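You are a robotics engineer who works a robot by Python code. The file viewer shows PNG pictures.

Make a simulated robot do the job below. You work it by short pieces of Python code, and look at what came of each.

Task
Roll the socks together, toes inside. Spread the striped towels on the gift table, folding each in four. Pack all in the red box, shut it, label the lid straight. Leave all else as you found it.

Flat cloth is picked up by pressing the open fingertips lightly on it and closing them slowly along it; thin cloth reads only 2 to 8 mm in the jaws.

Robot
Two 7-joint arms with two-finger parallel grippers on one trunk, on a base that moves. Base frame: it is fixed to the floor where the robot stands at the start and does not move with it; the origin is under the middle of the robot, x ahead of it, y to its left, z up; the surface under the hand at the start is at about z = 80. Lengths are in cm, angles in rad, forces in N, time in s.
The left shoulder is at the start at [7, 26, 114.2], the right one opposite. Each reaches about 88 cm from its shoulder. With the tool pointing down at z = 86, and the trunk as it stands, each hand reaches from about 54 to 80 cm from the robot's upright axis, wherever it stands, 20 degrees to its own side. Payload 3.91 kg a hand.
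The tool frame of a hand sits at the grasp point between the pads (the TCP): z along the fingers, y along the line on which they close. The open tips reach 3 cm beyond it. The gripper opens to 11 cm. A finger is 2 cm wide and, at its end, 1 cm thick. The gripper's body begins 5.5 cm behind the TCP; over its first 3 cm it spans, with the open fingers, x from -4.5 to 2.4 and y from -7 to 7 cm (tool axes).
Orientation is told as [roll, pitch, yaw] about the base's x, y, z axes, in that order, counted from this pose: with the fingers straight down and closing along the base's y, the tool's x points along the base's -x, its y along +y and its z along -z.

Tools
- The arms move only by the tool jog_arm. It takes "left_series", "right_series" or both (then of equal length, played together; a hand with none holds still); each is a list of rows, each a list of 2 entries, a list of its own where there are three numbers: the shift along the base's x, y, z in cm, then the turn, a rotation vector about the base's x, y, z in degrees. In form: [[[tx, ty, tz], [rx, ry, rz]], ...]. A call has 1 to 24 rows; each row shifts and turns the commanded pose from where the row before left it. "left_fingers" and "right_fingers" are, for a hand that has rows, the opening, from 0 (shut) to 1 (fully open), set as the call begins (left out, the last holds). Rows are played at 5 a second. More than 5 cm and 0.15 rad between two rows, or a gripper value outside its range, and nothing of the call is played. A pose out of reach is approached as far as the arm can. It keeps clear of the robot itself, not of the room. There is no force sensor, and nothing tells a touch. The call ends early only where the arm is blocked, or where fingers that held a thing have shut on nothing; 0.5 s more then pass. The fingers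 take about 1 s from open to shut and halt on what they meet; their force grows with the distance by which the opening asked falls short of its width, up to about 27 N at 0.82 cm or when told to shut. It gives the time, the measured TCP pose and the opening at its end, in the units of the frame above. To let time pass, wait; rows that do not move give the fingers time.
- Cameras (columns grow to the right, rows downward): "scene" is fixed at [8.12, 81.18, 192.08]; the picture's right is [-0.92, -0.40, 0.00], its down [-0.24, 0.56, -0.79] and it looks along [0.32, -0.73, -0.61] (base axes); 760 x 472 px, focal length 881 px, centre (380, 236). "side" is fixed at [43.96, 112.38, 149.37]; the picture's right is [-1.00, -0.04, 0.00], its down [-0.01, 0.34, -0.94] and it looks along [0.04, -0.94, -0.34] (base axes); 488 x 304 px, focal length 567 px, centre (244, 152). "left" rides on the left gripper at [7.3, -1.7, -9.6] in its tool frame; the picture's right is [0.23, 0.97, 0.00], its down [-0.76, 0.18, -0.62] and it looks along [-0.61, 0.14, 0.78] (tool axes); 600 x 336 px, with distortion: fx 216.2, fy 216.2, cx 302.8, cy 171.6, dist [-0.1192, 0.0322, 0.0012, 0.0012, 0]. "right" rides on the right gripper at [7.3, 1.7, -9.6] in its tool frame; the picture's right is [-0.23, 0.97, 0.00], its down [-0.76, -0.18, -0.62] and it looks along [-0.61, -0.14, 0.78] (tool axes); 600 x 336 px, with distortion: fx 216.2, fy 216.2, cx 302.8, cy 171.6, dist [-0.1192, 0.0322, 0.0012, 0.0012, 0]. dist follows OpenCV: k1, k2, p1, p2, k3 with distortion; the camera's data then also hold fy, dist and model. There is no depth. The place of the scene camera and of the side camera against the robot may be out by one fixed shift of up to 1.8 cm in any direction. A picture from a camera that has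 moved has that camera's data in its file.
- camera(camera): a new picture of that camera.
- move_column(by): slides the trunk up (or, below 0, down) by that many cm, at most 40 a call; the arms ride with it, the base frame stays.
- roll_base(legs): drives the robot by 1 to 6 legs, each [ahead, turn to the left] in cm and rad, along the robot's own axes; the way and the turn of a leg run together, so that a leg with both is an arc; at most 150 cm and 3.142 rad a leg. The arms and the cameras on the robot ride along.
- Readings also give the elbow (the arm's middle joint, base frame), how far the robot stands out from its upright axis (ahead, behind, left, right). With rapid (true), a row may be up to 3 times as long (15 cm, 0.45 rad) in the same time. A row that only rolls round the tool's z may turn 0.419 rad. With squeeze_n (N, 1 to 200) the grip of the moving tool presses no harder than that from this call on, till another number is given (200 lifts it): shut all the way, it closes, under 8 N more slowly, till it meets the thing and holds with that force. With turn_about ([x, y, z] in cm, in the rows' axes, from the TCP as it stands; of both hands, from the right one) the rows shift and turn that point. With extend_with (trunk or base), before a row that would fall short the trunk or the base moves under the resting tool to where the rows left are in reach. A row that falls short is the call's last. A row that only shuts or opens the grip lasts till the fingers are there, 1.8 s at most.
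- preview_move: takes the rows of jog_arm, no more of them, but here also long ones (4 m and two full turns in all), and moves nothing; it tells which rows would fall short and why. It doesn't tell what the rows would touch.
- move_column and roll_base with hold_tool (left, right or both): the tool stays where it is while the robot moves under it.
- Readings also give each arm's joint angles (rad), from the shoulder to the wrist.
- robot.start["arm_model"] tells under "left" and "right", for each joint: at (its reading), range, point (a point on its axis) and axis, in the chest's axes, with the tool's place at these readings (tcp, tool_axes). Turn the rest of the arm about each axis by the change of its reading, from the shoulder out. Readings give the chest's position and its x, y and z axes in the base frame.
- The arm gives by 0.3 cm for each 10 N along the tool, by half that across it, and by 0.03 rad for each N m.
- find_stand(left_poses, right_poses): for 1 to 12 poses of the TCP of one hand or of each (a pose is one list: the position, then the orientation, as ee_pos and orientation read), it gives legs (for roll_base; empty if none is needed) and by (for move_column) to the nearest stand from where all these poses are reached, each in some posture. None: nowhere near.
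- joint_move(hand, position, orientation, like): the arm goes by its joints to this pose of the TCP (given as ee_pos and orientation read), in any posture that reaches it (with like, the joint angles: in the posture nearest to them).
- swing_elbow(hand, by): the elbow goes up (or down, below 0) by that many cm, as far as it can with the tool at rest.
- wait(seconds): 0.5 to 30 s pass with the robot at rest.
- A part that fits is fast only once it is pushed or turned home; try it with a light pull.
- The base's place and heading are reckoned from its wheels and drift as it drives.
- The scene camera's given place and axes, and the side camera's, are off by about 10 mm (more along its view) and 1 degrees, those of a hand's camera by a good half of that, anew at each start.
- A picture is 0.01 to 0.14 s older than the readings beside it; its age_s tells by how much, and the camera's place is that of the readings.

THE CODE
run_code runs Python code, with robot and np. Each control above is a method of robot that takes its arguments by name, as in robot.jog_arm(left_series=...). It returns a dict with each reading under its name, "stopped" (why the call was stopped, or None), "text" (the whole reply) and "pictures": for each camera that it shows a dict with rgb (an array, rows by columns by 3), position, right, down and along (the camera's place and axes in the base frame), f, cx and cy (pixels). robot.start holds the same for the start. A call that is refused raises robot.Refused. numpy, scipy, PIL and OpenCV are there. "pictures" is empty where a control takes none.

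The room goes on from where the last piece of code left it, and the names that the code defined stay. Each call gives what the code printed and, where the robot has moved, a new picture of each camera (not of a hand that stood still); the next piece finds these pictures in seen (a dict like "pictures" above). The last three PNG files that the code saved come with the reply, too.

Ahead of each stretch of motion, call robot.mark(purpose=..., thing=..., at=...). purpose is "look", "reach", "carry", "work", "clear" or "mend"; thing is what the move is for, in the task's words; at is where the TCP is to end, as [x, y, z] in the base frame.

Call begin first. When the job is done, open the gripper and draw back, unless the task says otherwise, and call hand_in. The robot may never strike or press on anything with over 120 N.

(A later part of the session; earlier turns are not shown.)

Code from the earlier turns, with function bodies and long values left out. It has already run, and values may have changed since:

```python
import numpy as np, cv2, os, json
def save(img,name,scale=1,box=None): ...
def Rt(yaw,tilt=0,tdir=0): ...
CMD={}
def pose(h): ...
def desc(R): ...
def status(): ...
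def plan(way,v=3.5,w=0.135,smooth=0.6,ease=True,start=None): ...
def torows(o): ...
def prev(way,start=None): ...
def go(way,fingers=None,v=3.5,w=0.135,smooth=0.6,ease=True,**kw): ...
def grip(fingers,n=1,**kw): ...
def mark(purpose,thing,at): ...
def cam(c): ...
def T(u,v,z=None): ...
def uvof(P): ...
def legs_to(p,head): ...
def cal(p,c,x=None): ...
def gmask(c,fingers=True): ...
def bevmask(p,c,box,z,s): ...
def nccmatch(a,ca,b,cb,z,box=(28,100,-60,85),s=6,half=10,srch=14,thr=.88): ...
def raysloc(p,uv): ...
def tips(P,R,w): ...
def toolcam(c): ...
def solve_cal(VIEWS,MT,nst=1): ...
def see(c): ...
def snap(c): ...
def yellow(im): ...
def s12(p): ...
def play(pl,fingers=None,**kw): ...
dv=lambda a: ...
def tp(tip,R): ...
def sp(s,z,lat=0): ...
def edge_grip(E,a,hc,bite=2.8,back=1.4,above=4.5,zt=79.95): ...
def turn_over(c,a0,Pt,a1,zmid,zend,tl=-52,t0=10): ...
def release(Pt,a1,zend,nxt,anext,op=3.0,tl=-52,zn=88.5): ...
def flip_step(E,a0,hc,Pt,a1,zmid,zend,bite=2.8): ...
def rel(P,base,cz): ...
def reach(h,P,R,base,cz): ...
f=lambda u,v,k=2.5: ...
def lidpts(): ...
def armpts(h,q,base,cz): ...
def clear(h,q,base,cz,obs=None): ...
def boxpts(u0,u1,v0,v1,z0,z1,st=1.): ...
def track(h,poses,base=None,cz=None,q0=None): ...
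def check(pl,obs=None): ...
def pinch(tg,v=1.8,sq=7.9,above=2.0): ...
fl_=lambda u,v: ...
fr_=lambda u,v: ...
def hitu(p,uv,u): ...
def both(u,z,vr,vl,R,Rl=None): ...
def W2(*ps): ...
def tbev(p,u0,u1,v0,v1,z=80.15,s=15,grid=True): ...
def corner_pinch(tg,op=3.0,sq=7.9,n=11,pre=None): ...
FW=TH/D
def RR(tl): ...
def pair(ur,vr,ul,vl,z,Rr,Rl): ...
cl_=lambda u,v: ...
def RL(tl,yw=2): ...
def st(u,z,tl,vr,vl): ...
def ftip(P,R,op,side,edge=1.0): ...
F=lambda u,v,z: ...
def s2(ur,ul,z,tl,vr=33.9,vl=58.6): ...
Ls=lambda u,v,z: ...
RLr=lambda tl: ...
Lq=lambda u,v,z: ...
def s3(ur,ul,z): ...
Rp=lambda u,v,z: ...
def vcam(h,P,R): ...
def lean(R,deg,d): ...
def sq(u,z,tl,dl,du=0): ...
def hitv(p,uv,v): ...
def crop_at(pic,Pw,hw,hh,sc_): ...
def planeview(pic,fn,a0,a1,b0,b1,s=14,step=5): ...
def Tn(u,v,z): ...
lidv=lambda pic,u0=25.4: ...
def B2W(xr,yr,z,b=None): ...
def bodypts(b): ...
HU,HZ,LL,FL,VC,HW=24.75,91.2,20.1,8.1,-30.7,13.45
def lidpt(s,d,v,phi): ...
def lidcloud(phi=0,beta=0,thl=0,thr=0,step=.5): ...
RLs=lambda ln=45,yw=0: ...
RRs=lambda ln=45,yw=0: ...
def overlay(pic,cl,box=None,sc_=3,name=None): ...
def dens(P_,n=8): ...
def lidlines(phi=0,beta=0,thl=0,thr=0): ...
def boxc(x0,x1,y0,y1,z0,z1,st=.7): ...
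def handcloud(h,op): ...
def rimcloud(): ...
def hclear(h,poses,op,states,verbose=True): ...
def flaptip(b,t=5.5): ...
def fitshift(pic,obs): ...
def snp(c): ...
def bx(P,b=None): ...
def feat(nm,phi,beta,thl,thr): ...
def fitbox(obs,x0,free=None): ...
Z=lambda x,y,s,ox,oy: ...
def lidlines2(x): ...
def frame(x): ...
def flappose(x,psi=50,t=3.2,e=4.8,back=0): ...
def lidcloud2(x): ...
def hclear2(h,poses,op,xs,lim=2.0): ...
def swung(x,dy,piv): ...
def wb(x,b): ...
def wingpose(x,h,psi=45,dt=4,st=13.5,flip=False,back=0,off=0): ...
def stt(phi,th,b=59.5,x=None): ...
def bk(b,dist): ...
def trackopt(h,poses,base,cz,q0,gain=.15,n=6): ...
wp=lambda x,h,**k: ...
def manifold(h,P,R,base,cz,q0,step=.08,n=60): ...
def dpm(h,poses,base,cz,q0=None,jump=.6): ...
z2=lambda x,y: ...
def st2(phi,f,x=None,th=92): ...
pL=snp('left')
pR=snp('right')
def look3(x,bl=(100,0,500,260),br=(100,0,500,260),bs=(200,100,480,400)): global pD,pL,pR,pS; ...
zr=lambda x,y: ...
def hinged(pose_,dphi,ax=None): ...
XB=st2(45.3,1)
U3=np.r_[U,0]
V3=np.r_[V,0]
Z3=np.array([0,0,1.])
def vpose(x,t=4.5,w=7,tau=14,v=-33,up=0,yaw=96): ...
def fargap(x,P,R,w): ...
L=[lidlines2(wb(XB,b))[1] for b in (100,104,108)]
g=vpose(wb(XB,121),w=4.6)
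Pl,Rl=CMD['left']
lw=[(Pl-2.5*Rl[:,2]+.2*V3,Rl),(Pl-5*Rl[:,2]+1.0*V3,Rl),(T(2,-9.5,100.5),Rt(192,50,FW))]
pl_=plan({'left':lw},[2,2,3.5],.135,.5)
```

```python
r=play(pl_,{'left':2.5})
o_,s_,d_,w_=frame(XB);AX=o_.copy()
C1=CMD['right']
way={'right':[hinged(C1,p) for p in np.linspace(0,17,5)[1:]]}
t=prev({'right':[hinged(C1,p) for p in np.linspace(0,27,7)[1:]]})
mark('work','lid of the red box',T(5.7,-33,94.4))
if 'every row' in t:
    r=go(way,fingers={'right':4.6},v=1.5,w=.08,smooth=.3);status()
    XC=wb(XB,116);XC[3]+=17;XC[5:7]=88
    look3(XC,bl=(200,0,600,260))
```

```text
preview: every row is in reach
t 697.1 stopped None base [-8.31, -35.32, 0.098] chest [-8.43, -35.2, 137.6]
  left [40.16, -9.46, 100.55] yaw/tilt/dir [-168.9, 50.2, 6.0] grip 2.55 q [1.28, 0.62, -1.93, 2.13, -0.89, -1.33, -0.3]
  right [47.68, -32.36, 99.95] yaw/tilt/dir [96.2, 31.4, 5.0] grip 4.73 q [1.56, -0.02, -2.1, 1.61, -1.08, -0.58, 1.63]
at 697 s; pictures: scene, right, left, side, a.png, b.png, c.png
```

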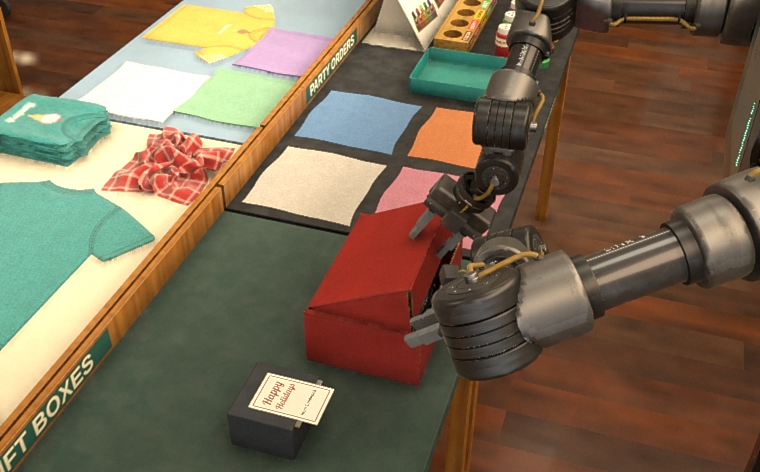

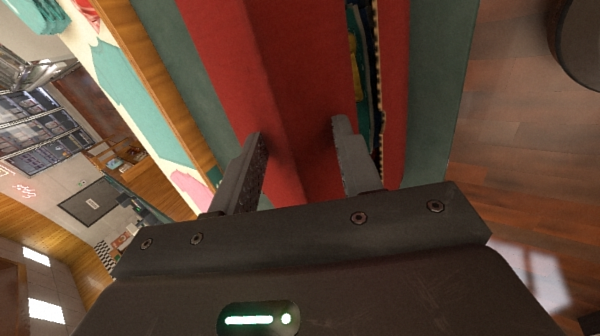

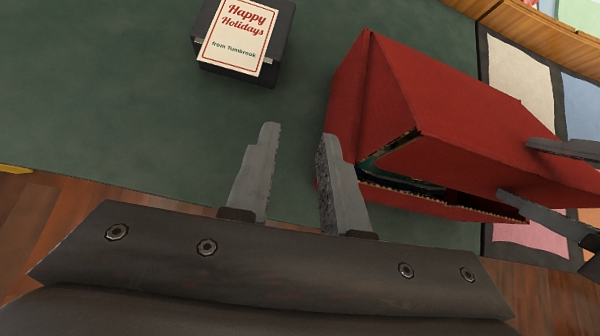

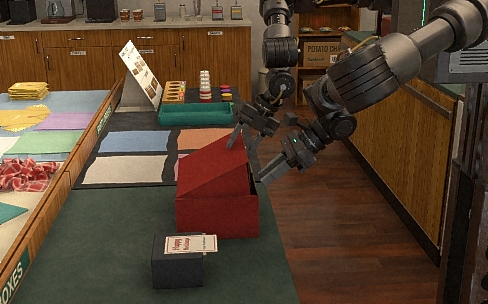

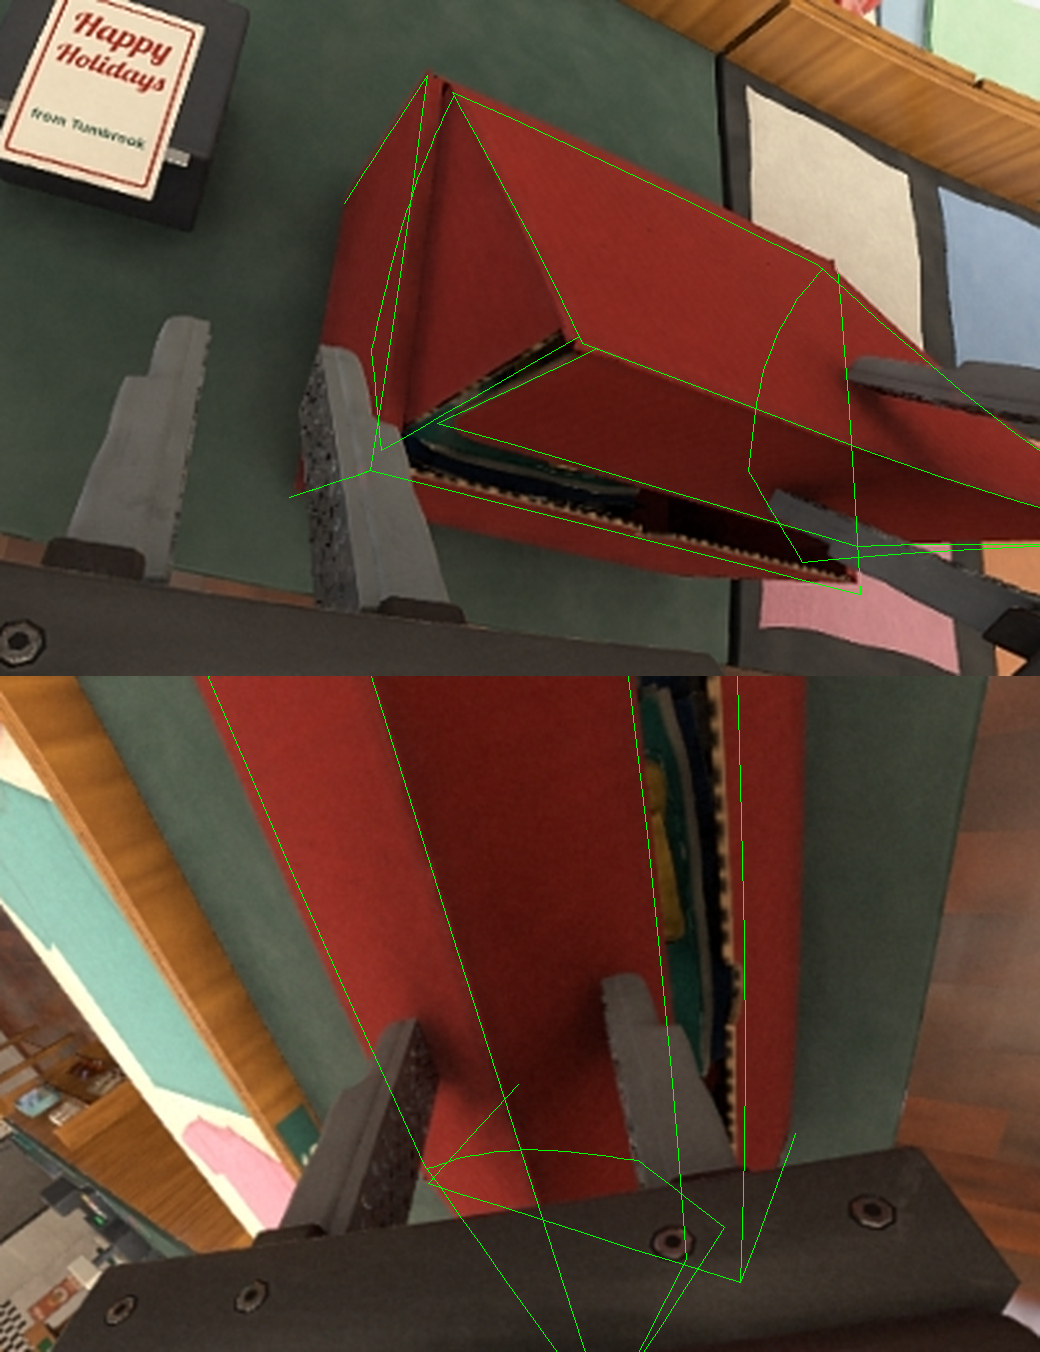

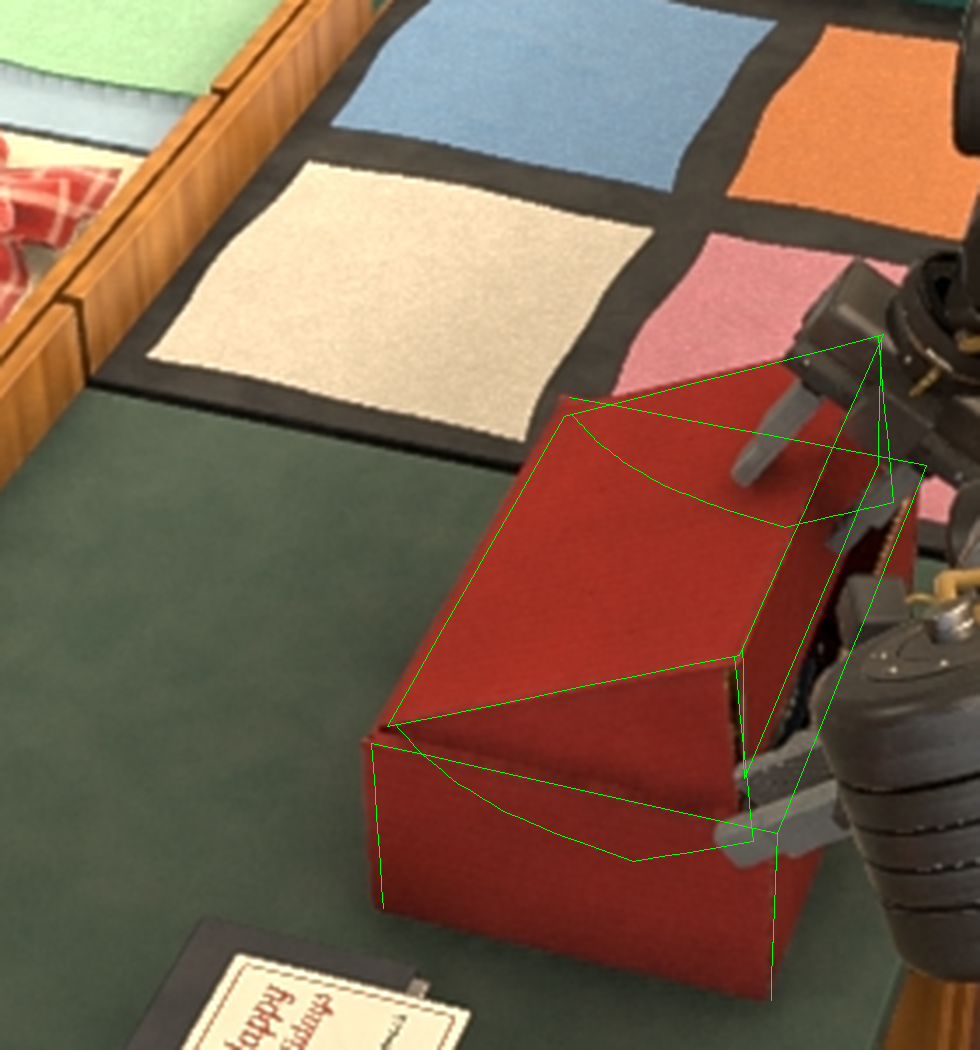

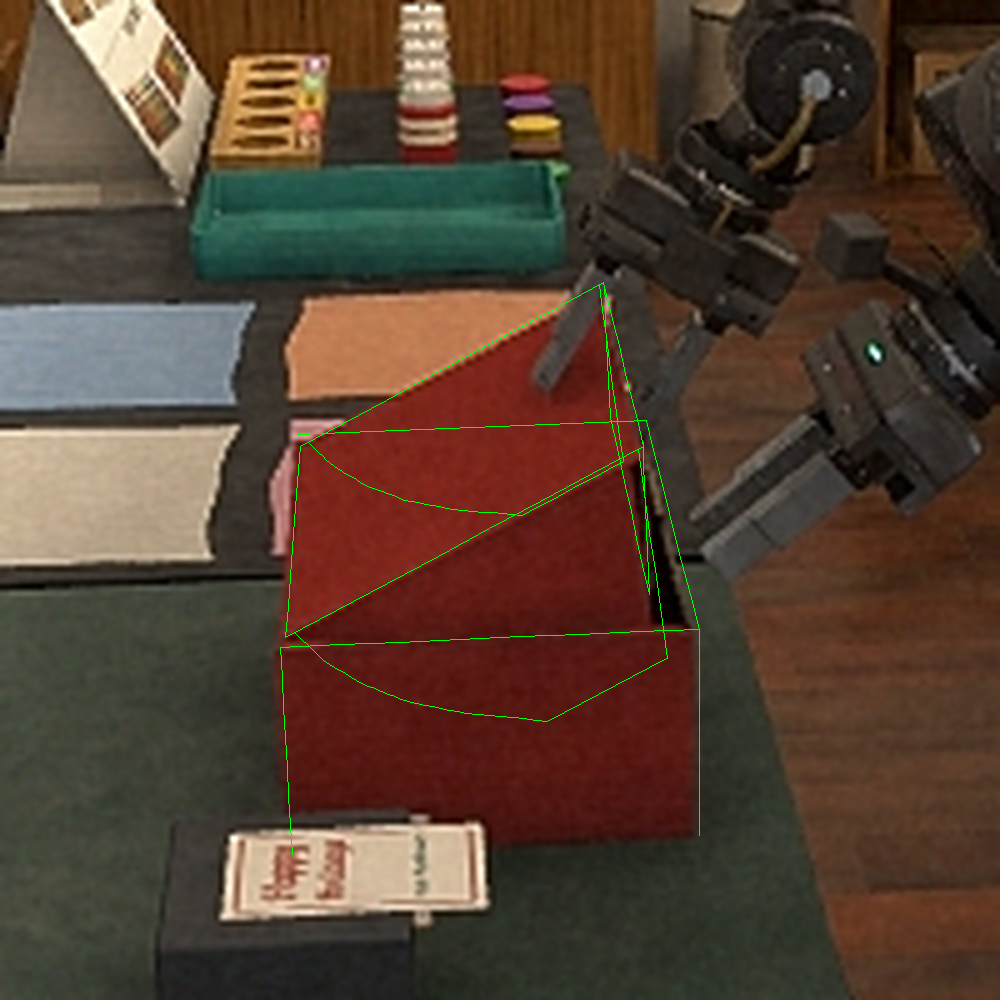

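```python
XC[0]+=.4
o_,s_,d_,w_=frame(XC);AX=o_.copy()
C1=CMD['right'];print(fargap(XC,*pose('right'),4.73))
way={'right':[hinged(C1,p) for p in np.linspace(0,9,4)[1:]]}
XD=XC.copy();XD[3]+=9
hclear2('right',way['right'][-1:],4.7,XD,2.5)
r=go(way,fingers={'right':4.6},v=1.2,w=.07,smooth=.3);status()
look3(XD,bl=(200,0,600,260))
```

```text
(-0.17, 4.09)
right {'f+/flap': (0.3, 0), 'f+/box': (1.2, 0), 'f-/lid': (0.3, 0), 'f-/flap': (2.1, 0)}
t 698.6 stopped None base [-8.31, -35.32, 0.098] chest [-8.45, -35.22, 137.6]
  left [40.14, -9.46, 100.55] yaw/tilt/dir [-168.9, 50.2, 6.0] grip 2.55 q [1.28, 0.62, -1.93, 2.13, -0.89, -1.33, -0.3]
  right [46.56, -32.47, 97.04] yaw/tilt/dir [96.2, 40.4, 5.0] grip 4.7 q [1.48, -0.06, -2.17, 1.63, -1.09, -0.83, 1.73]
at 699 s; pictures: scene, right, side, a.png, b.png, c.png
```

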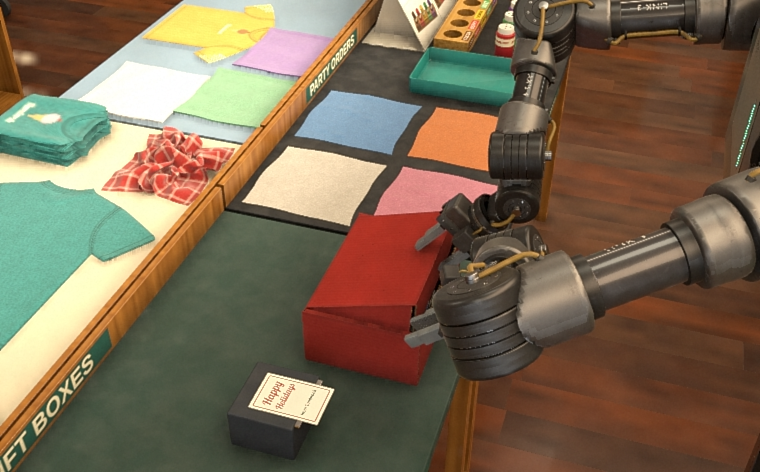

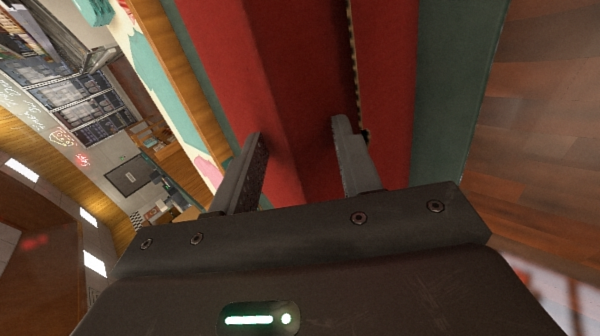

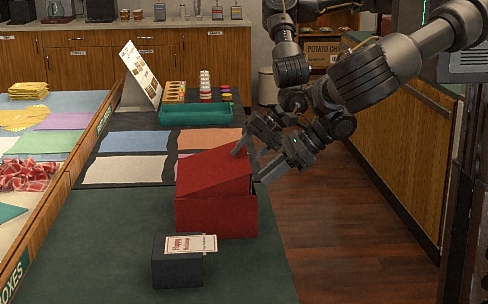

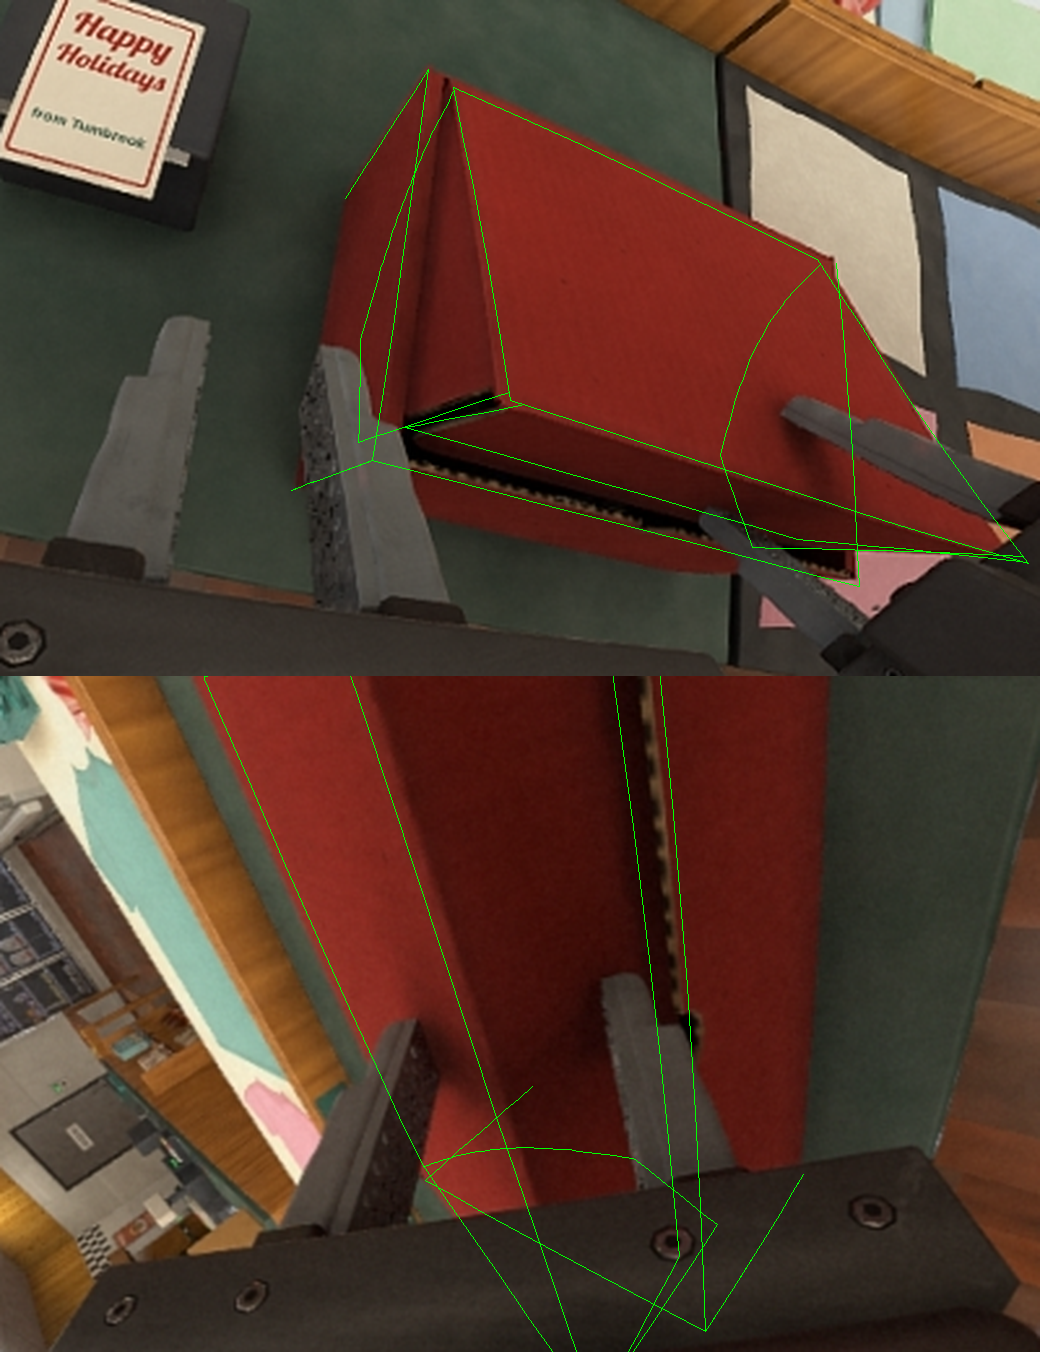

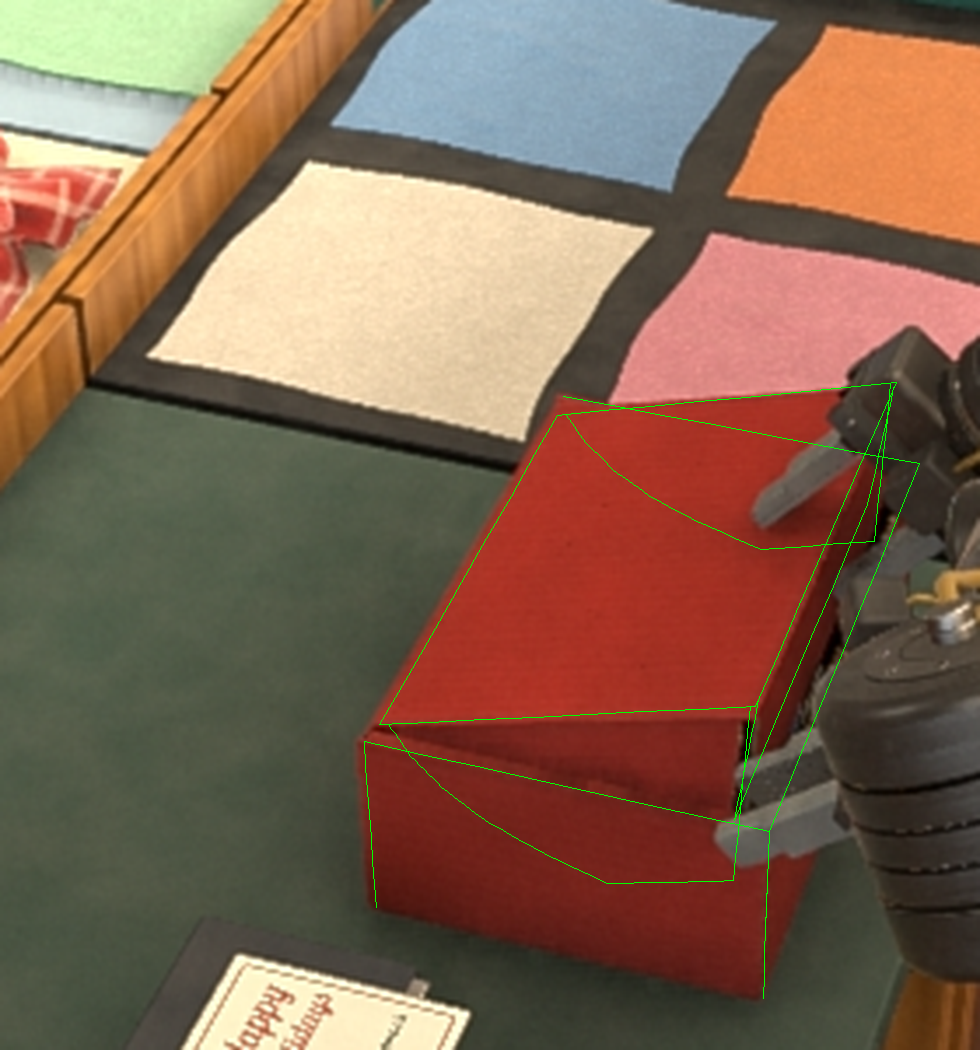

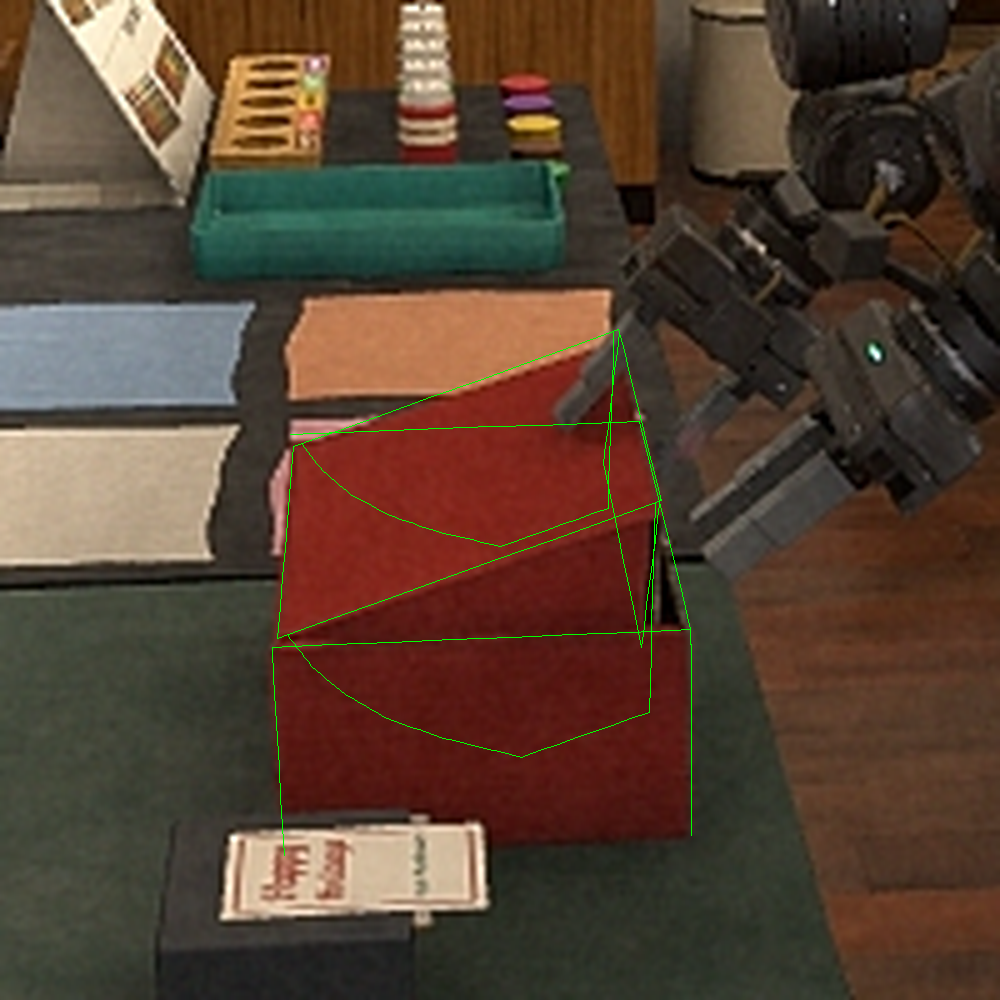

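```python
P,R=CMD['right'];jx=lambda R:R[:,1]*np.sign(R[:,1]@U3)
F0=P+3*R[:,2]+2.35*jx(R);print(uvof(F0).round(2))
def fpose(dphi,tau,w=6.8,dz=0):
    F=hinged((F0,np.eye(3)),dphi)[0]+dz*Z3;R=Rt(96+XD[2],tau,FW+XD[2]);return tp(F-w/2*jx(R),R)
seq=[(.6,32.5),(2,25),(4,17.5),(7,10.5),(10,5),(13,1.5),(15,0)]
ps=[fpose(*a) for a in seq]
xs=[]
for a,_ in seq:
    x=XD.copy();x[3]+=a;x[4]=90+(90-x[3])*.62;xs.append(x)
hclear2('right',ps,6.8,xs,2.0);print([uvof(p[0]).round(1) for p in ps])
t=prev({'right':ps})
if 'every row' in t:
    r=play({'right':[CMD['right']]+ps},{'right':6.8});status()
    XE=xs[-1]
    look3(XE,bl=(200,0,600,260))
```

```text
[  9.77 -33.37  96.14]
right {'f+/flap': (1.1, 0), 'f+/box': (1.1, 0), 'f-/lid': (0.2, 3)}
[array([  5.2, -33.4,  96.7]), array([  5.3, -33.4,  96.9]), array([  5.3, -33.4,  96.9]), array([  5.4, -33.4,  96.6]), array([  5.5, -33.4,  96.1]), array([  5.6, -33.4,  95.5]), array([  5.6, -33.4,  95.1])]
preview: every row is in reach
t 700.4 stopped None base [-8.31, -35.32, 0.098] chest [-8.42, -35.21, 137.65]
  left [40.17, -9.43, 100.55] yaw/tilt/dir [-168.9, 50.2, 6.0] grip 2.55 q [1.29, 0.62, -1.94, 2.13, -0.88, -1.33, -0.31]
  right [46.14, -32.52, 95.18] yaw/tilt/dir [96.4, 0.4, -39.0] grip 6.79 q [1.46, -0.06, -2.05, 1.18, -1.1, 0.07, 1.26]
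at 700 s; pictures: scene, right, side, a.png, b.png, c.png
```

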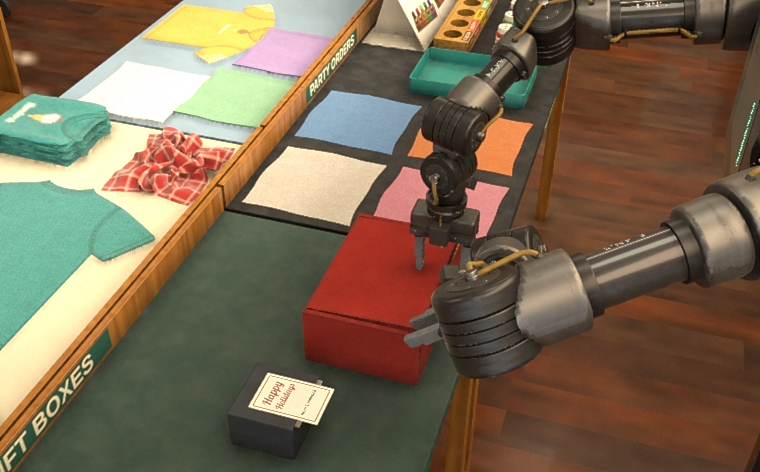

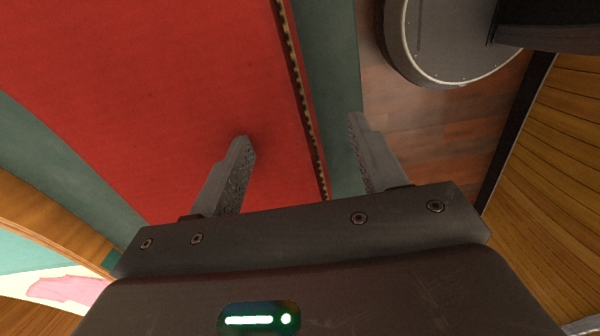

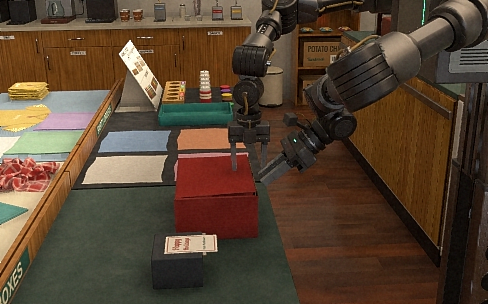

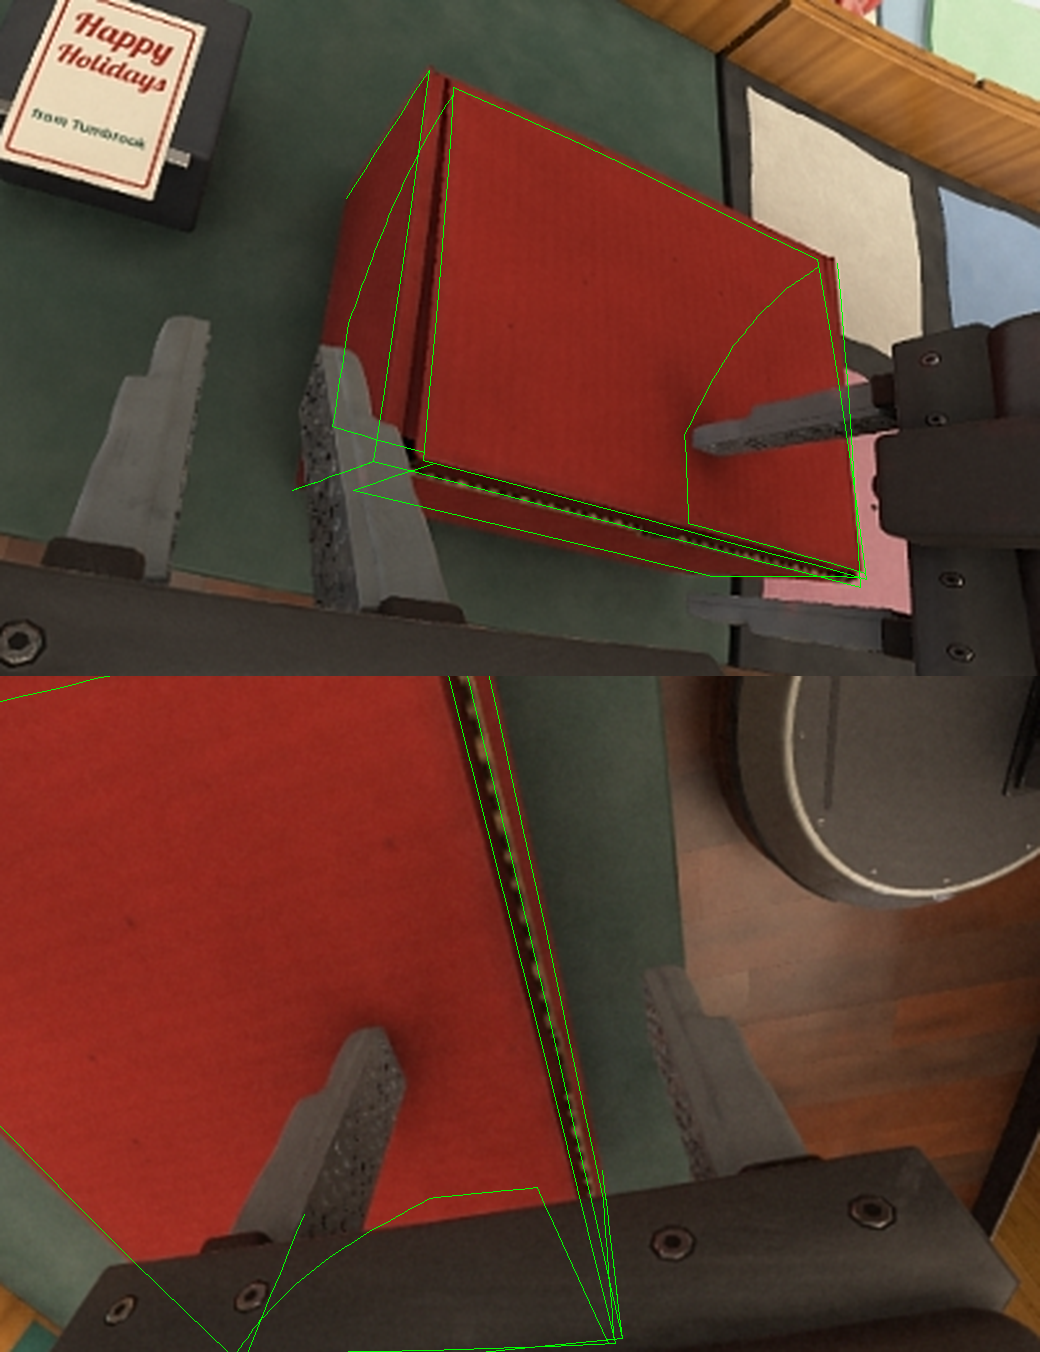

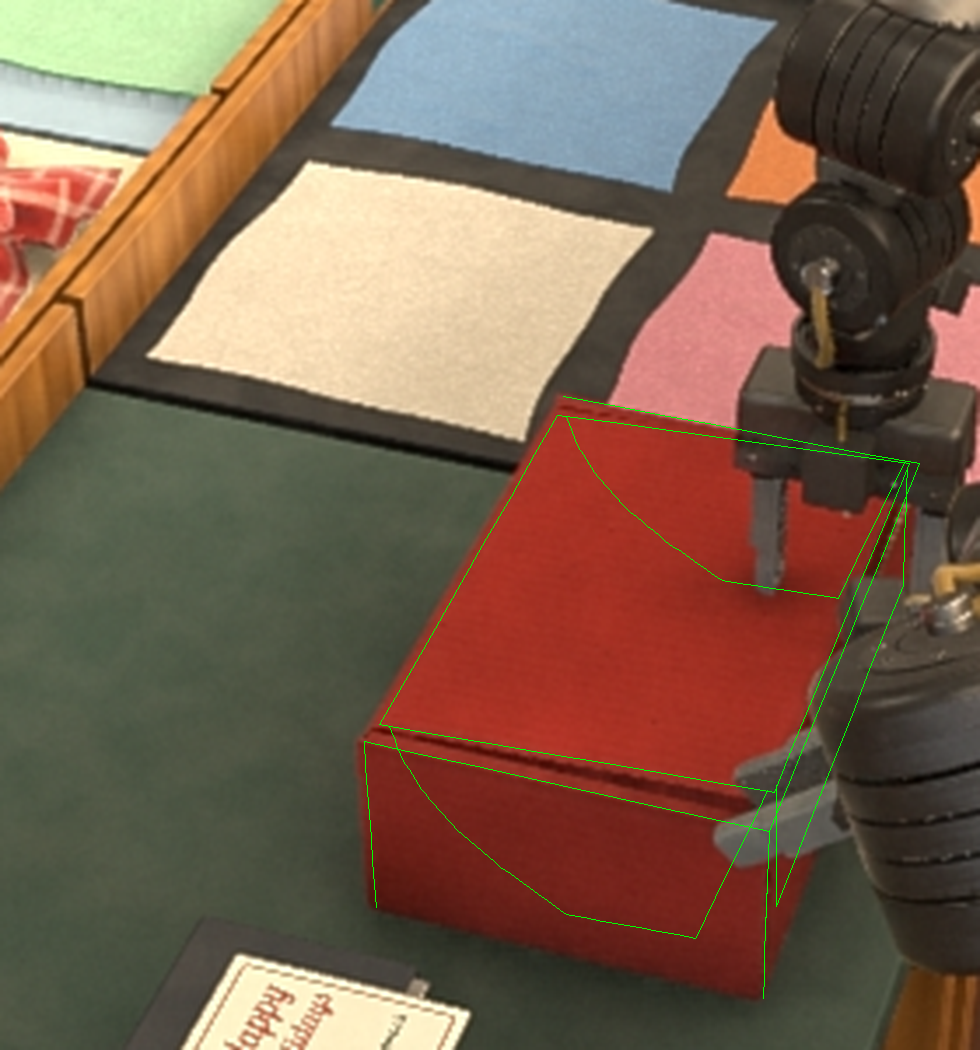

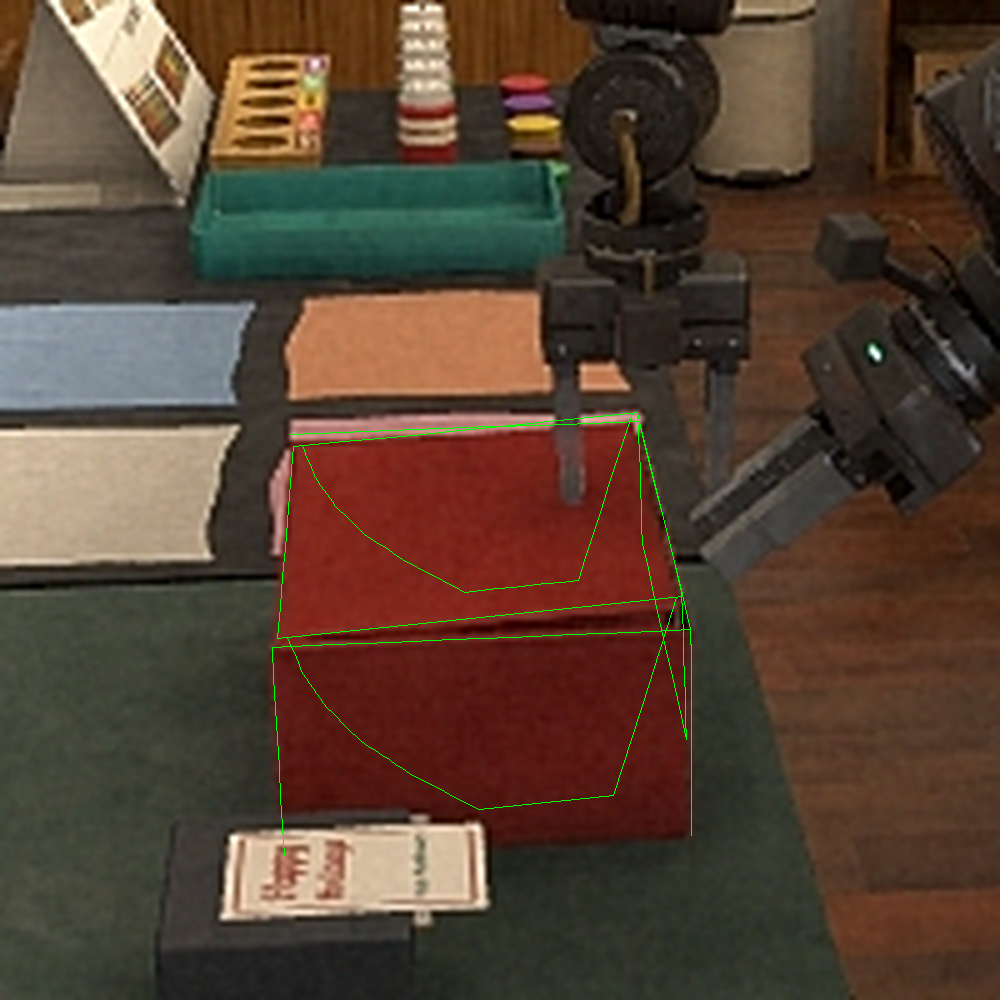

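```python
P,R=CMD['right'];print('cmd',P.round(2),'meas',pose('right')[0])
r=play({'right':[(P,R),(P-.5*Z3,R),(P-.95*Z3,R)]},{'right':6.8});status()
print('cmd',CMD['right'][0].round(2),'meas',pose('right')[0])
XE=XD.copy();XE[3]=90;XE[4]=90;XE[0]+=.2
look3(XE,bl=(200,0,600,260))
save(pD['rgb'],'c.png',8,(165,140,275,245))
```

```text
cmd [ 46.24 -32.6   95.08] meas [ 46.14 -32.52  95.18]
t 701.1 stopped None base [-8.31, -35.32, 0.098] chest [-8.43, -35.22, 137.65]
  left [40.17, -9.44, 100.56] yaw/tilt/dir [-168.9, 50.2, 6.0] grip 2.55 q [1.29, 0.62, -1.94, 2.13, -0.88, -1.33, -0.31]
  right [46.14, -32.51, 94.27] yaw/tilt/dir [96.4, 0.6, -23.0] grip 6.79 q [1.45, -0.06, -2.05, 1.16, -1.09, 0.06, 1.26]
cmd [ 46.24 -32.6   94.13] meas [ 46.14 -32.51  94.27]
at 701 s; pictures: scene, right, side, a.png, b.png, c.png
```

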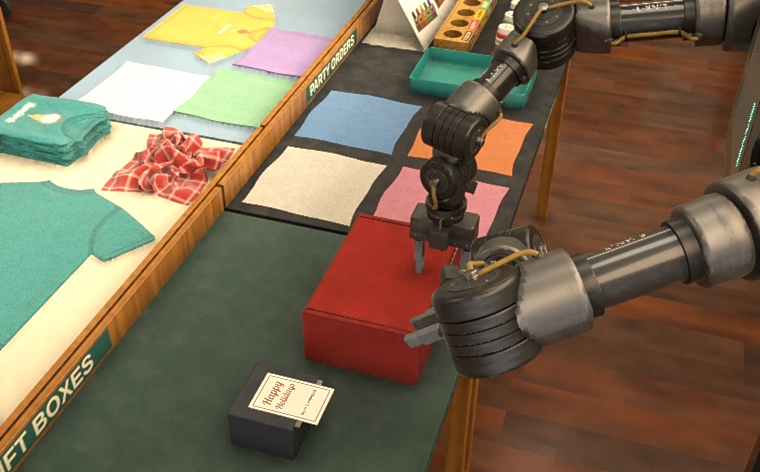

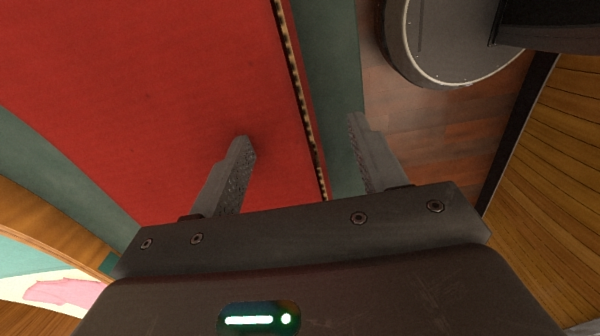

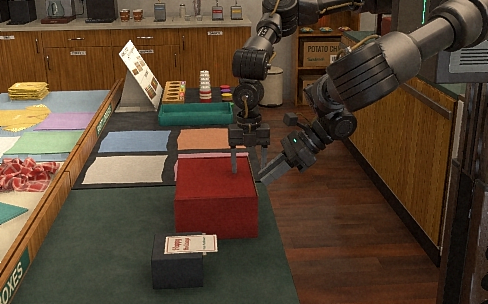

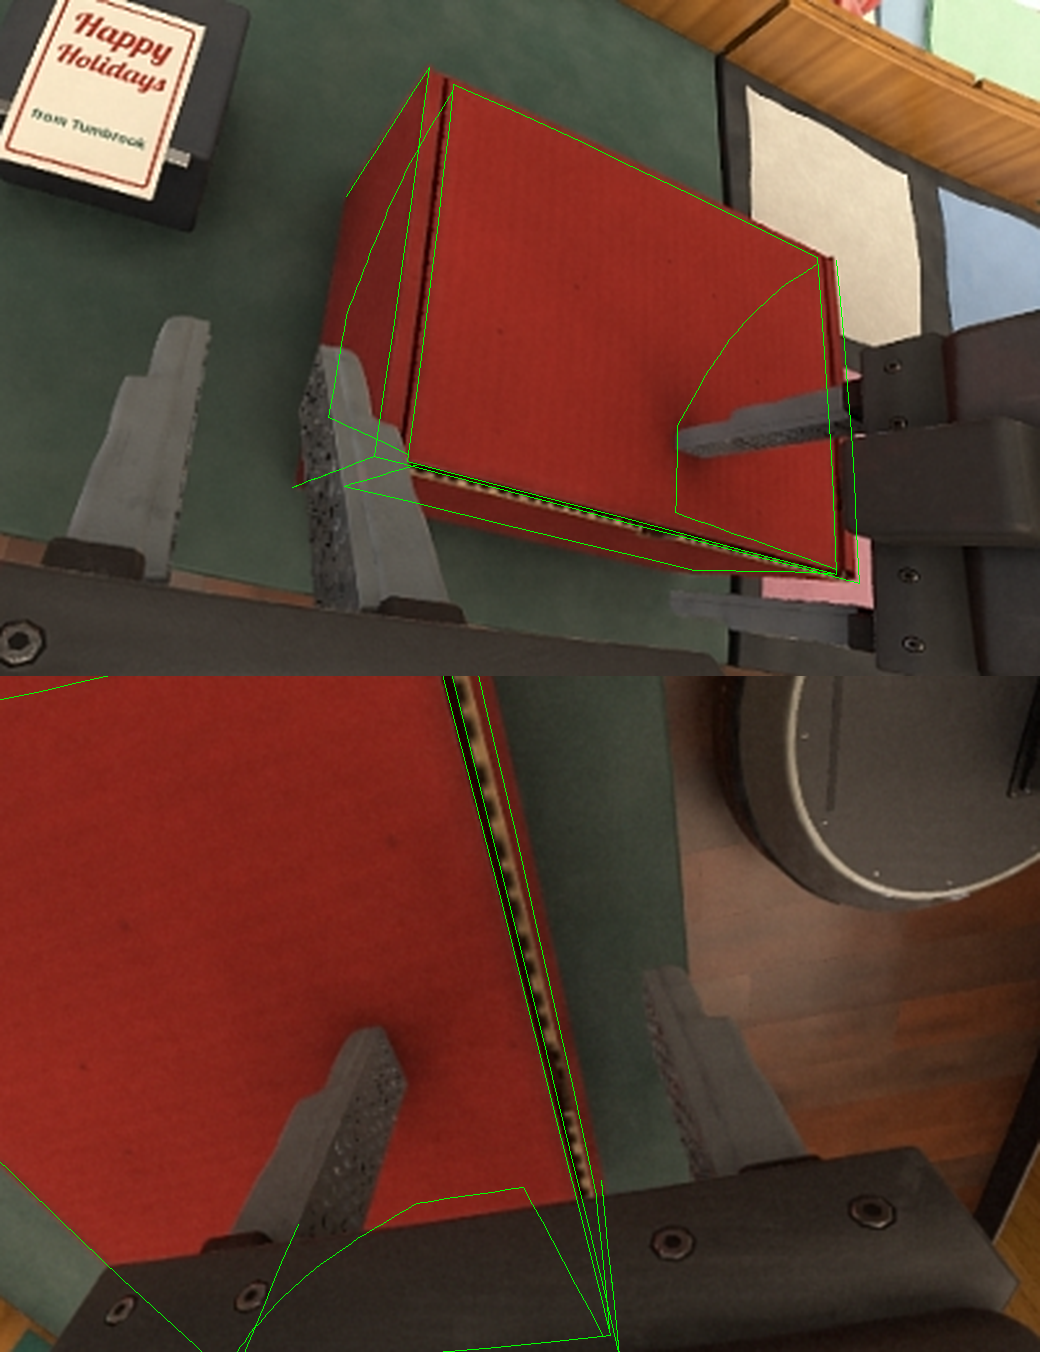

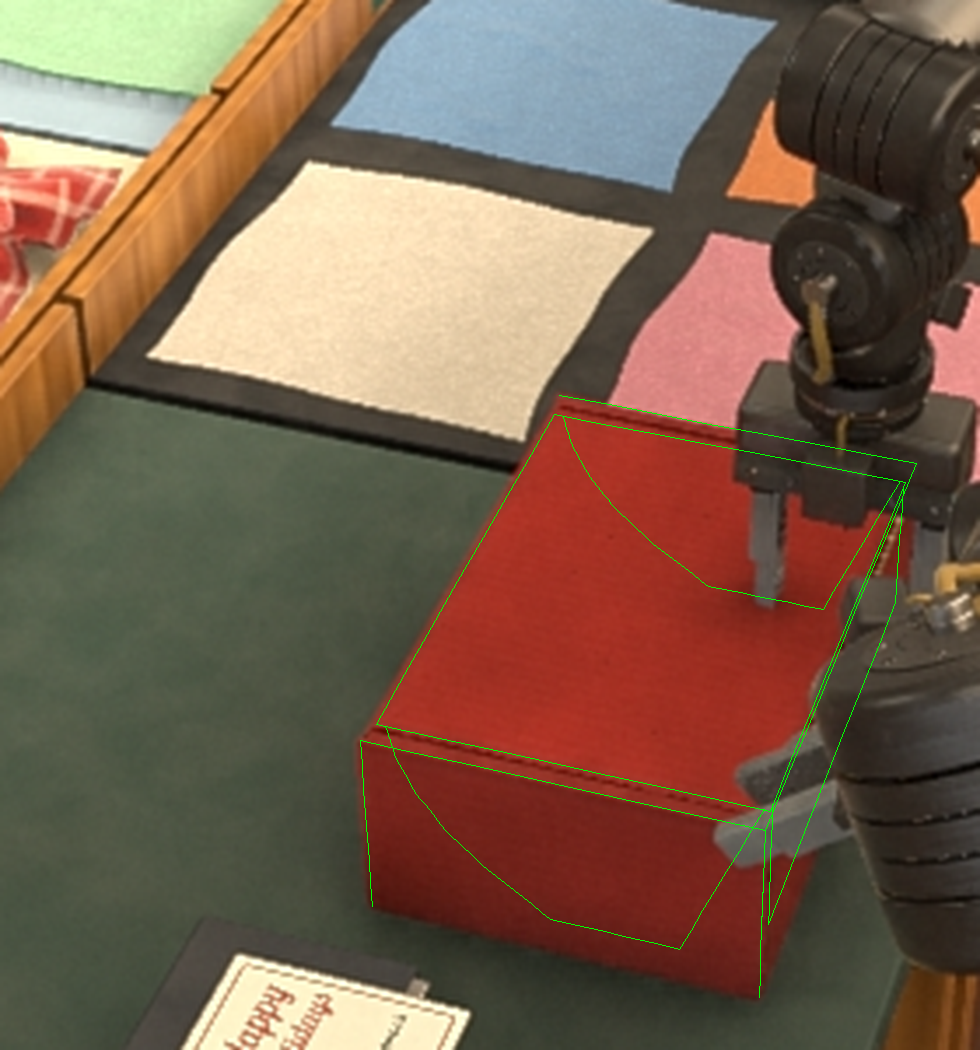

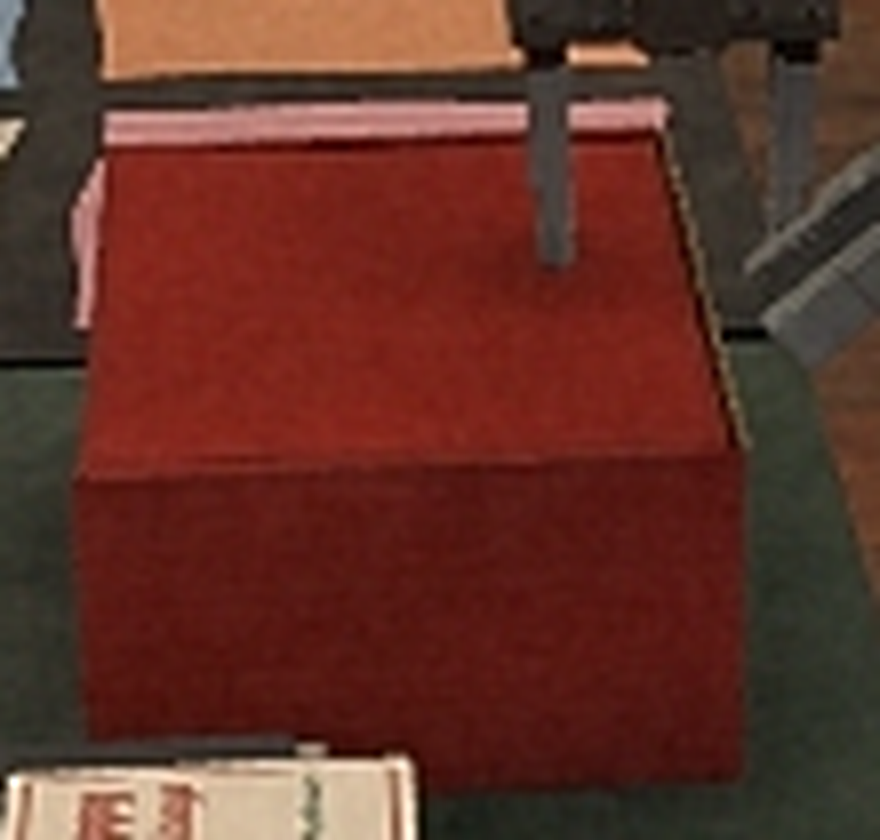

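```python
P,R=CMD['right']
r=play({'right':[(P,R),(P-.35*Z3,R)]},{'right':6.8})
print('cmd',CMD['right'][0].round(2),'meas',pose('right')[0],desc(pose('right')[1]))
pD2=snp('side');pL2=snp('left')
save(np.hstack([pD['rgb'][140:245,165:275],pD2['rgb'][140:245,165:275]]),'a.png',6)
save(np.vstack([pL['rgb'][140:240,330:550],pL2['rgb'][140:240,330:550]]),'b.png',5)
```

```text
cmd [ 46.24 -32.6   93.78] meas [ 46.14 -32.51  93.92] (np.float64(96.4), np.float64(0.6), -23)
at 702 s; pictures: scene, right, side, a.png, b.png
```

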